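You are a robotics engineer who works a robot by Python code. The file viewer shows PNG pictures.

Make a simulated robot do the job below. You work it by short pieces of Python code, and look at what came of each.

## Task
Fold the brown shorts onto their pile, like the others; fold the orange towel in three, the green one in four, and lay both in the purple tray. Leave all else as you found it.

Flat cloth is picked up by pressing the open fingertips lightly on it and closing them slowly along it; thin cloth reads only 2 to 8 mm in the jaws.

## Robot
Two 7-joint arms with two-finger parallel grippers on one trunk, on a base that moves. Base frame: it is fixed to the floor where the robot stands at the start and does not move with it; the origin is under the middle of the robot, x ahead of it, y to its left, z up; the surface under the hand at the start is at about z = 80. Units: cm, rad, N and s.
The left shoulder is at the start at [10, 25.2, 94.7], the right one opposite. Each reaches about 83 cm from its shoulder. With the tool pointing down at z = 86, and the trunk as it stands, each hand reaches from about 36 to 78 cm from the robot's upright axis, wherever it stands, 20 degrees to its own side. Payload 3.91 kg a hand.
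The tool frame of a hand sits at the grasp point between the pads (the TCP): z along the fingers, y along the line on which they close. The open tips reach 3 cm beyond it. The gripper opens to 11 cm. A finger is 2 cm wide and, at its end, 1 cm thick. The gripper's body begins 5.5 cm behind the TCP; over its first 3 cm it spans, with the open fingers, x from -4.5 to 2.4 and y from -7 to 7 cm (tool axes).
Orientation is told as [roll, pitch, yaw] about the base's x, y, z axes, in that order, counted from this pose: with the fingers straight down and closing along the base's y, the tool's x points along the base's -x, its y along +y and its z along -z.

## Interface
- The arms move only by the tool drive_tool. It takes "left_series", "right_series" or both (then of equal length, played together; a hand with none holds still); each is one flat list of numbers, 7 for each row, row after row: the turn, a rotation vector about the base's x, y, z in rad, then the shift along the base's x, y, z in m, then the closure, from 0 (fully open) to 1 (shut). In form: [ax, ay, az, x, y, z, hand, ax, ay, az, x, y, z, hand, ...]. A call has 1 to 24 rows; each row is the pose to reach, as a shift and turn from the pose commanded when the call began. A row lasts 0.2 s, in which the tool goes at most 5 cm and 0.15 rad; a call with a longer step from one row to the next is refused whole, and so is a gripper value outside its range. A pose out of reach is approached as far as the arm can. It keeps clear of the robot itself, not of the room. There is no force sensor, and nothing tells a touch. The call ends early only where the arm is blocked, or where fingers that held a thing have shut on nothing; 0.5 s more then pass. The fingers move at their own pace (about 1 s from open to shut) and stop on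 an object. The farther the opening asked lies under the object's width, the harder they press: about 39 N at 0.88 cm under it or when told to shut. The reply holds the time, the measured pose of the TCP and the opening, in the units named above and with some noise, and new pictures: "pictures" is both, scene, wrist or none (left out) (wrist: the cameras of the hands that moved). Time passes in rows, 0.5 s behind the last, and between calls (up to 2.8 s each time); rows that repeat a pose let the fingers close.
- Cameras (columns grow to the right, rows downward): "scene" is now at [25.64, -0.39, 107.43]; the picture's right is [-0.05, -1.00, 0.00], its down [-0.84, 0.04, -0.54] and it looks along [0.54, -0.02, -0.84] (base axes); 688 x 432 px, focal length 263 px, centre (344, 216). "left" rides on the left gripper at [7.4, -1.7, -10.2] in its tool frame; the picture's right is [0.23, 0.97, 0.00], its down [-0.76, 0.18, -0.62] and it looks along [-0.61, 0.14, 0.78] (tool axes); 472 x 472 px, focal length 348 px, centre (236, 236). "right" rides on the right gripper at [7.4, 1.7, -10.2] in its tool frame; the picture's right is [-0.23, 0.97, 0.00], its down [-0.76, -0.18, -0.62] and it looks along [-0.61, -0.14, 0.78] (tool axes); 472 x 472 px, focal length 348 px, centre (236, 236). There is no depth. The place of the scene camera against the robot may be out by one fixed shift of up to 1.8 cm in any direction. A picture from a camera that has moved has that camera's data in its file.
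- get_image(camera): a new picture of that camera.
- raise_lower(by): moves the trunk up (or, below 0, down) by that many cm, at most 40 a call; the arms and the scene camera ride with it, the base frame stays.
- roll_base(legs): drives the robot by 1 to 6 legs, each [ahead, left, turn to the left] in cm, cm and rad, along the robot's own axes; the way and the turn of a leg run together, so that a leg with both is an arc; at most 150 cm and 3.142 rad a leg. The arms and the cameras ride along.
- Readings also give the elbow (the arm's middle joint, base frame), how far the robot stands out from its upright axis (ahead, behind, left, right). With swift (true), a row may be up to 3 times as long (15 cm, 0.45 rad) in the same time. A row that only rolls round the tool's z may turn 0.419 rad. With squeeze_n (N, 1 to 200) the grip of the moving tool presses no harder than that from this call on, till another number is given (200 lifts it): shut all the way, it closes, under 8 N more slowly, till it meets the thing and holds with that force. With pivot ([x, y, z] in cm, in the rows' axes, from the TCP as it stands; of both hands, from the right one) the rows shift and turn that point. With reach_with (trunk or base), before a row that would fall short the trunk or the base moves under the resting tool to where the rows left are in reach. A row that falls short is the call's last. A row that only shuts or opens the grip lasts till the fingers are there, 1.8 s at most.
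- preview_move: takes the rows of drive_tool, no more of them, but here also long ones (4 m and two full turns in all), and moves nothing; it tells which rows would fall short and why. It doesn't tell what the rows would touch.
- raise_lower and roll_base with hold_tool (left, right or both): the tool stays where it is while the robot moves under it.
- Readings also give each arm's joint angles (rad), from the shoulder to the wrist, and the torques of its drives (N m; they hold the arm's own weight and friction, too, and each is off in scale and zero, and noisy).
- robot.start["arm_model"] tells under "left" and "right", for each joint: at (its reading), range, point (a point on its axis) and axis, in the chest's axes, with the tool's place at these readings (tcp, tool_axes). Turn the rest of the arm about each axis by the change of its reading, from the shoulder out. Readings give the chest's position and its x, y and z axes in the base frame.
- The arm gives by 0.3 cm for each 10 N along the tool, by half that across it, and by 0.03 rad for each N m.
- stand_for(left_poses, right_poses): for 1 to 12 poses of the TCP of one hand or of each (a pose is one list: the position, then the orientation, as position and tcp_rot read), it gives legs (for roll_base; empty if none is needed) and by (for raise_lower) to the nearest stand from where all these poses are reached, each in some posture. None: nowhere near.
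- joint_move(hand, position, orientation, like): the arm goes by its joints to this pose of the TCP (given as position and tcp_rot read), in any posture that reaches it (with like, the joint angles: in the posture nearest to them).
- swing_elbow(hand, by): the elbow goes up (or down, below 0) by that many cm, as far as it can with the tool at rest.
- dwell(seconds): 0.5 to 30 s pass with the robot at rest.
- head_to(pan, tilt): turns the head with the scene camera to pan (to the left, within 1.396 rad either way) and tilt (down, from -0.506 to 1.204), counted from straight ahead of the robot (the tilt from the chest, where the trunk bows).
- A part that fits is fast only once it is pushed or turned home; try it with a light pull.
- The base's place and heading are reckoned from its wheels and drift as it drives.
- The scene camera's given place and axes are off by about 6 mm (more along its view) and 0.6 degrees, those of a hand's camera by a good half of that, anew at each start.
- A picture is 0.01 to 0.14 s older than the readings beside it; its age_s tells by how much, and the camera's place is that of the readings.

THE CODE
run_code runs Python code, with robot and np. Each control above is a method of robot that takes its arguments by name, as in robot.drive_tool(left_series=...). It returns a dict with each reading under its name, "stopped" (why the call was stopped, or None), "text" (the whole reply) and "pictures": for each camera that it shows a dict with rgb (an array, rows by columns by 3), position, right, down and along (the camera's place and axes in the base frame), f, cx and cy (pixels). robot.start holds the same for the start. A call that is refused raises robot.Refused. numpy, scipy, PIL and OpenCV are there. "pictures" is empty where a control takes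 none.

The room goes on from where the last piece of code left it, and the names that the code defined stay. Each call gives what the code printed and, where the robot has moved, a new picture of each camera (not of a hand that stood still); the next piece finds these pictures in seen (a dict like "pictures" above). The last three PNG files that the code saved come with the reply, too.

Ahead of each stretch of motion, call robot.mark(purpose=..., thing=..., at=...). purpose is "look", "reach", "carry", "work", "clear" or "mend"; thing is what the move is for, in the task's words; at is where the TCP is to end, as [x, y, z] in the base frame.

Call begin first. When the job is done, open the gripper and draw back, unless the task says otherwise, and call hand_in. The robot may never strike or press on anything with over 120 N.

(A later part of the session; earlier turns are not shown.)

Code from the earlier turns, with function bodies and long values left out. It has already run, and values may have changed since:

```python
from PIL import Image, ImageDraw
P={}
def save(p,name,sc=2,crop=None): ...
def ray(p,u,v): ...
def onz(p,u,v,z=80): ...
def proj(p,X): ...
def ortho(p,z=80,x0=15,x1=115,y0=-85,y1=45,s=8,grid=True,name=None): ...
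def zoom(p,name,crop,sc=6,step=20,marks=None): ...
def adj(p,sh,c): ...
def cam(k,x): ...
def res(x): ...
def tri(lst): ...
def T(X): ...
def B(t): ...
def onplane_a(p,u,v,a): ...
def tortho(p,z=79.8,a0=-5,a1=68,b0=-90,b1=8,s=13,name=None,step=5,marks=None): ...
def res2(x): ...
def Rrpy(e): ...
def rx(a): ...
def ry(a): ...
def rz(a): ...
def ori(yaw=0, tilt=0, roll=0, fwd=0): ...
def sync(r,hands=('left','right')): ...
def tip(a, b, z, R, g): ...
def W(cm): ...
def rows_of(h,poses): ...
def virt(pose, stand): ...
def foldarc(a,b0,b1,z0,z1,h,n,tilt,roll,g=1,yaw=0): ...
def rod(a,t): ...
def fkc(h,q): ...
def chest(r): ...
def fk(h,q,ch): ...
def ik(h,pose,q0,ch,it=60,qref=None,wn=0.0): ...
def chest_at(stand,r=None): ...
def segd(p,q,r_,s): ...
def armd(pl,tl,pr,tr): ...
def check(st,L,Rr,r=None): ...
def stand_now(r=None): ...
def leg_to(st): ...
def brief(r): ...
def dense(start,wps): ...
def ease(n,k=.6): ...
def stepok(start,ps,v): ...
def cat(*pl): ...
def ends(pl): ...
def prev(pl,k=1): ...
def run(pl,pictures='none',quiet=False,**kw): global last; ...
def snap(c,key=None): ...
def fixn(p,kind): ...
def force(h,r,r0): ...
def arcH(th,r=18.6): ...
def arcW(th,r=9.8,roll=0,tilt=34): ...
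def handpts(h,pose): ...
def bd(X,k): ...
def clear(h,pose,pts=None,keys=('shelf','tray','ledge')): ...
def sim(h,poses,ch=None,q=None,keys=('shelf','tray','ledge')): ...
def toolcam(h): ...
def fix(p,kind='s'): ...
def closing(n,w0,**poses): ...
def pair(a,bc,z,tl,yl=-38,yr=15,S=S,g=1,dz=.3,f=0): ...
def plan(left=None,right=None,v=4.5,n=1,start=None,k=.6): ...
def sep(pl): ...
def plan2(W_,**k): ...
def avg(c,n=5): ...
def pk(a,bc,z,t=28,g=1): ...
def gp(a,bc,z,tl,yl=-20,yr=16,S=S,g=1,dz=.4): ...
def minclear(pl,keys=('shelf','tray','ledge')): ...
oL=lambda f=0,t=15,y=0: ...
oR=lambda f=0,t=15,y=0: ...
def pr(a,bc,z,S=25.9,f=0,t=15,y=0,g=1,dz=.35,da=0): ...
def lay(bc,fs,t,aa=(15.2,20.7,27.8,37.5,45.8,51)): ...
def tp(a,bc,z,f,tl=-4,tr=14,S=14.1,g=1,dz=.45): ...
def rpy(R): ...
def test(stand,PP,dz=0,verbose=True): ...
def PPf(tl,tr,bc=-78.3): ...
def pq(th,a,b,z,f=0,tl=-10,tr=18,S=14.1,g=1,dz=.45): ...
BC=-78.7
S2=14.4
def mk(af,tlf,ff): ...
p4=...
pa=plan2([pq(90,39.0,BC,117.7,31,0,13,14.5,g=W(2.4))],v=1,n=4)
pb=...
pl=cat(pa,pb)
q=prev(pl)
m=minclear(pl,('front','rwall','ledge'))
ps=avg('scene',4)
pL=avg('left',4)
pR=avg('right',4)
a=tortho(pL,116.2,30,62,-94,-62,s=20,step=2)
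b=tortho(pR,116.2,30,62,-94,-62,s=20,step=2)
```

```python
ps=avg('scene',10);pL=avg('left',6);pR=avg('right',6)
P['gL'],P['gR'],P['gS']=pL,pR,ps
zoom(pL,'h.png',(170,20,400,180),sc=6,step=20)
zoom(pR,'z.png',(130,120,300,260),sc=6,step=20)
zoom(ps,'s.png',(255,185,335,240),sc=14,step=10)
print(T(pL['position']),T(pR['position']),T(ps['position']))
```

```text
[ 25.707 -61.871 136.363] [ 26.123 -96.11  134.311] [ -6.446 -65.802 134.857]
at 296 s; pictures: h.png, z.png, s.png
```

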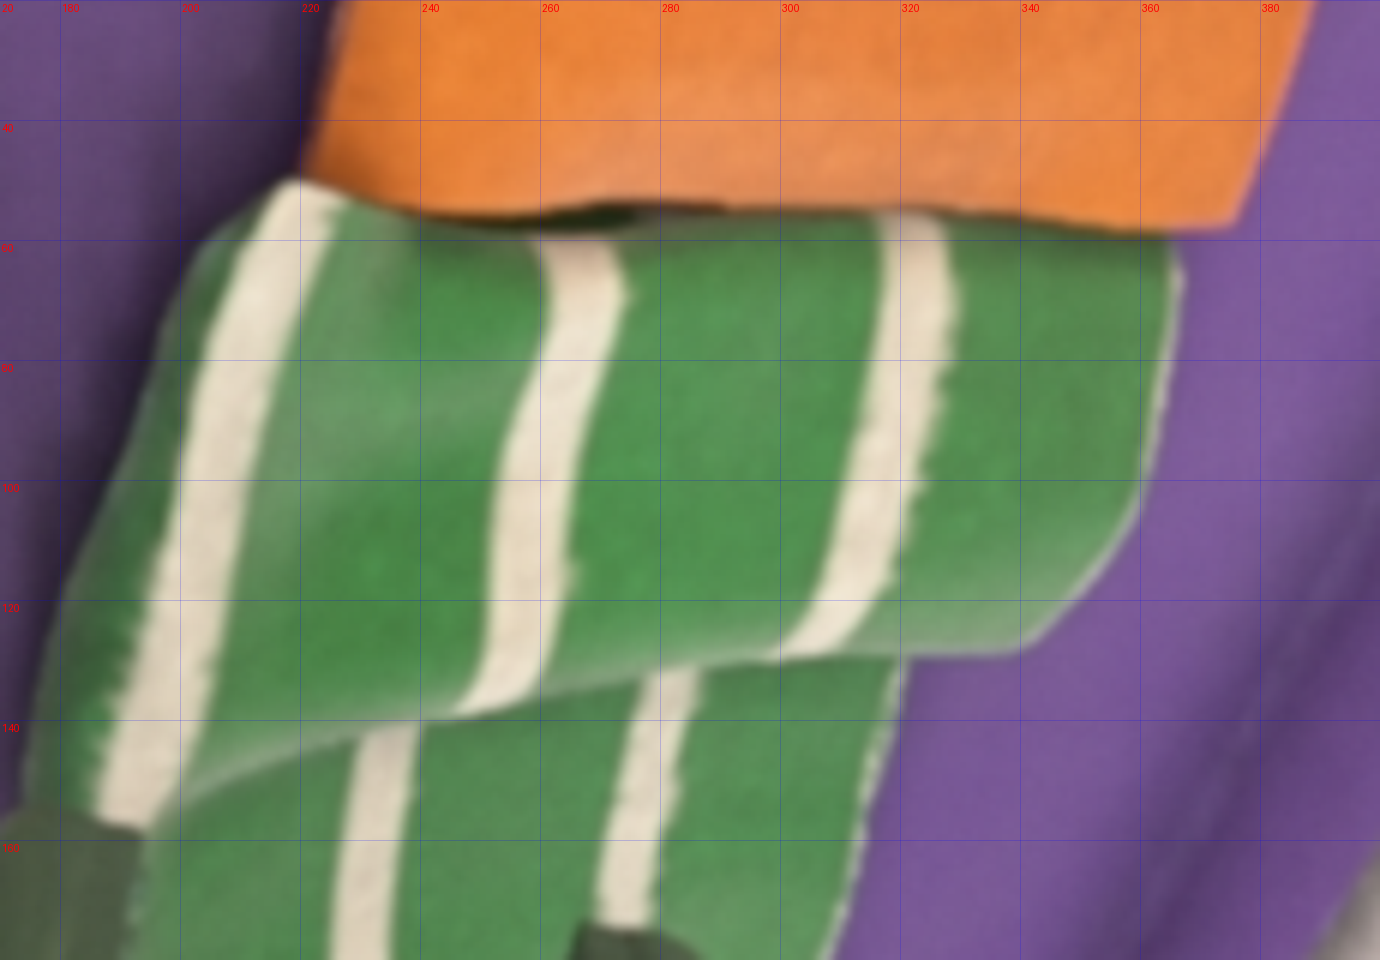

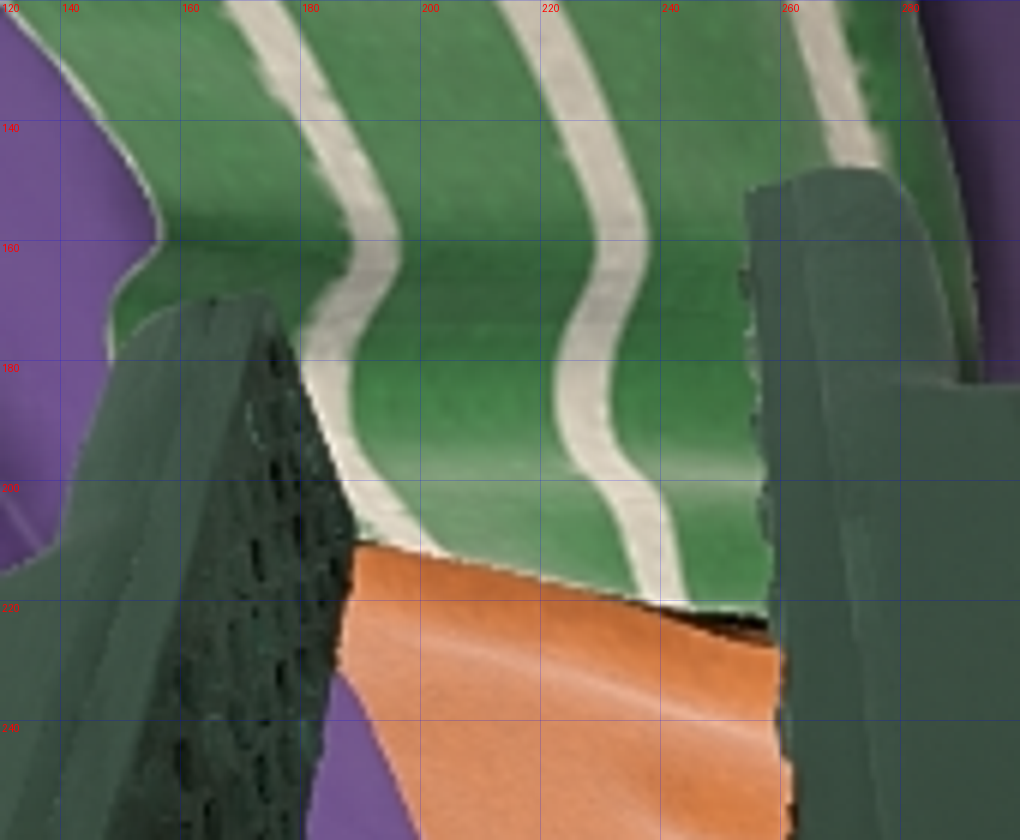

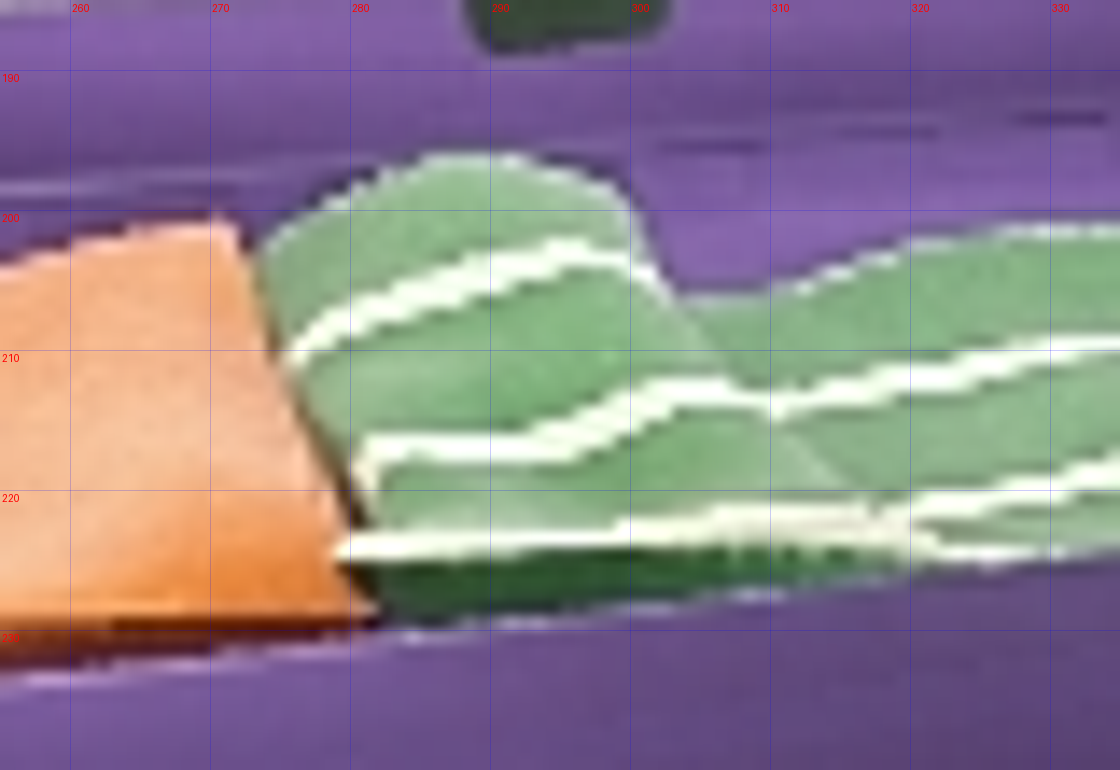

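```python
print('orange corner',T(tri([(pL,(375.5,58)),(ps,(271.5,200.7))])).round(1))
print('apex far',T(tri([(pL,(361,100)),(ps,(291,196.2))])).round(1))
print('far edge left',T(tri([(pL,(365,60)),(ps,(273.5,202.5))])).round(1))
print('stripe1 left',T(tri([(pL,(322,55)),(ps,(275.5,210.3))])).round(1))
print('stripe1 top',T(tri([(pL,(315,110)),(ps,(294.5,203))])).round(1))
print('stripe2 left',T(tri([(pL,(268,66)),(ps,(281.5,217))])).round(1))
print('stripe2 top',T(tri([(pL,(255,125)),(ps,(303,213))])).round(1))
print('stripe3 left',T(tri([(pL,(220,51)),(ps,(279,224.3))])).round(1))
print('valley far',T(tri([(pR,(156,159)),(ps,(306,206.5))])).round(1))
print('flat far edge',T(tri([(pL,(312,168)),(ps,(324,201.6))])).round(1))
```

```text
orange corner [ 51.6 -68.3 116.9]
apex far [ 52.5 -72.3 117.1]
far edge left [ 50.8 -68.6 116.7]
stripe1 left [ 46.4 -68.6 116.4]
stripe1 top [ 47.  -72.6 117.3]
stripe2 left [ 41.6 -69.4 116.6]
stripe2 top [ 41.6 -73.6 116.9]
stripe3 left [ 37.5 -68.6 116.9]
valley far [ 50.  -75.9 115.8]
flat far edge [ 52.5 -80.4 115.1]
at 296 s; pictures: none, as the robot has not moved
```

```python
pl=plan(left=[tip(26,-66,128.5,ori(-92,7,0,28),W(7)),tip(17,-58,128,ori(-95,10,0,22),0.)],
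        right=[tip(25,-88,129,ori(88,13,0,28),W(7)),tip(14,-89,128.4,ori(85,13,0,22),0.)],v=4)
q=prev(pl);m=minclear(pl,('shelf','tray','ledge','pile'));assert 'every' in q['text'] and m>2
robot.mark(purpose='clear',thing='green towel',at=pl['left'][-1][0].tolist())
r=run(pl)
ps=avg('scene',6);pL=avg('left',3);pR=avg('right',3)
zoom(ps,'z.png',(30,160,440,320),sc=3.4,step=500)
a=tortho(pL,116,26,66,-96,-38,s=12,step=5);b=tortho(pR,116,26,66,-96,-38,s=12,step=5)
Image.fromarray(np.hstack([np.array(a),np.array(b)])).save('o.png')
```

```text
preview 7 rows: every row is in reach
clearance {'left': 7.5, 'right': 7.8}
t 298.1 stopped None stand [-27.873 -59.254  -0.201]
  left tips [ 17.009 -58.103 127.962] err [ 0.015 -0.103 -0.036] w 10.99 elbow [  9.518 -27.33  133.1  ] q [2.67, 0.497, -1.271, 1.703, 1.888, -1.848, -0.169]
  right tips [ 14.011 -89.052 128.365] err [ 0.011 -0.066 -0.038] w 10.96 elbow [  -9.797 -110.799  127.11 ] q [2.519, 0.794, -1.134, 1.658, 1.918, -1.836, -0.675]
  >> left joints allow a turn about the tool's z of: [2.793, -3.142]
  >> right joints allow a turn about the tool's z of: [3.84, -2.269]
at 298 s; pictures: scene, right, left, z.png, o.png
```

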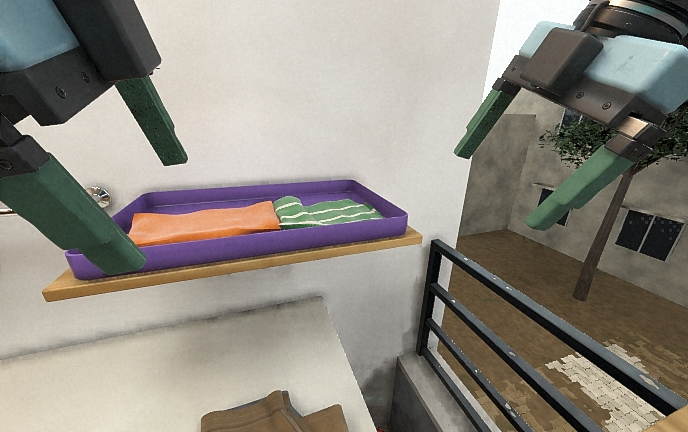

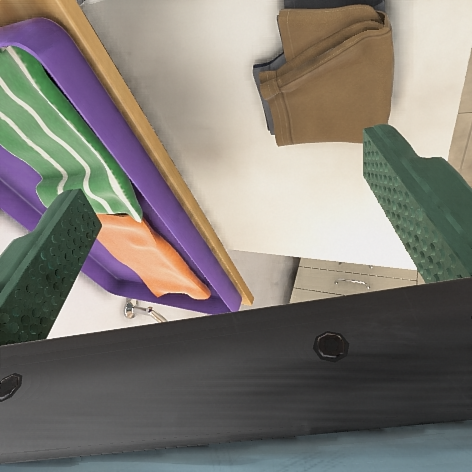

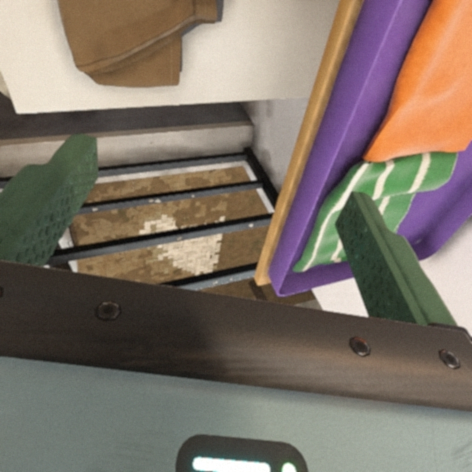

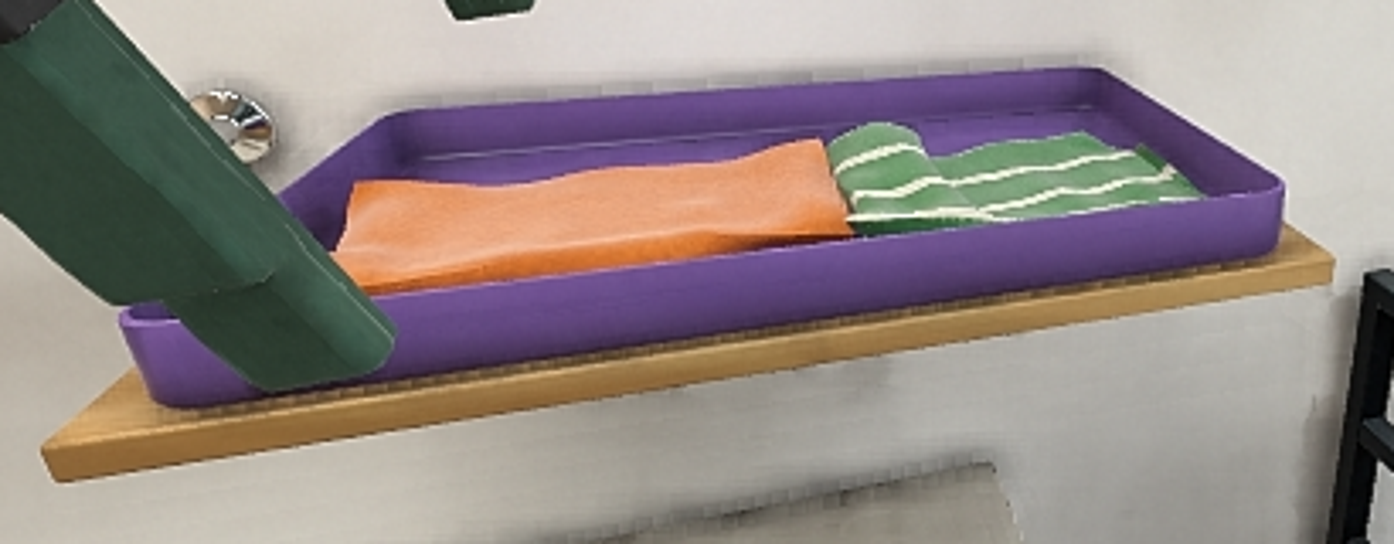

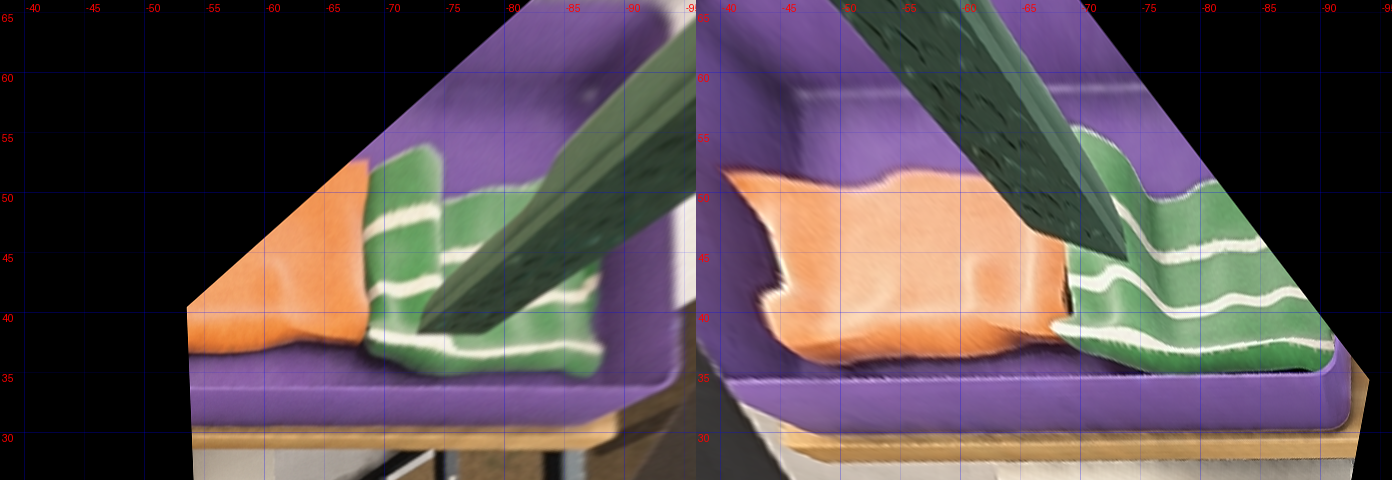

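Request:
hand_in()

```text
Handed in.
```

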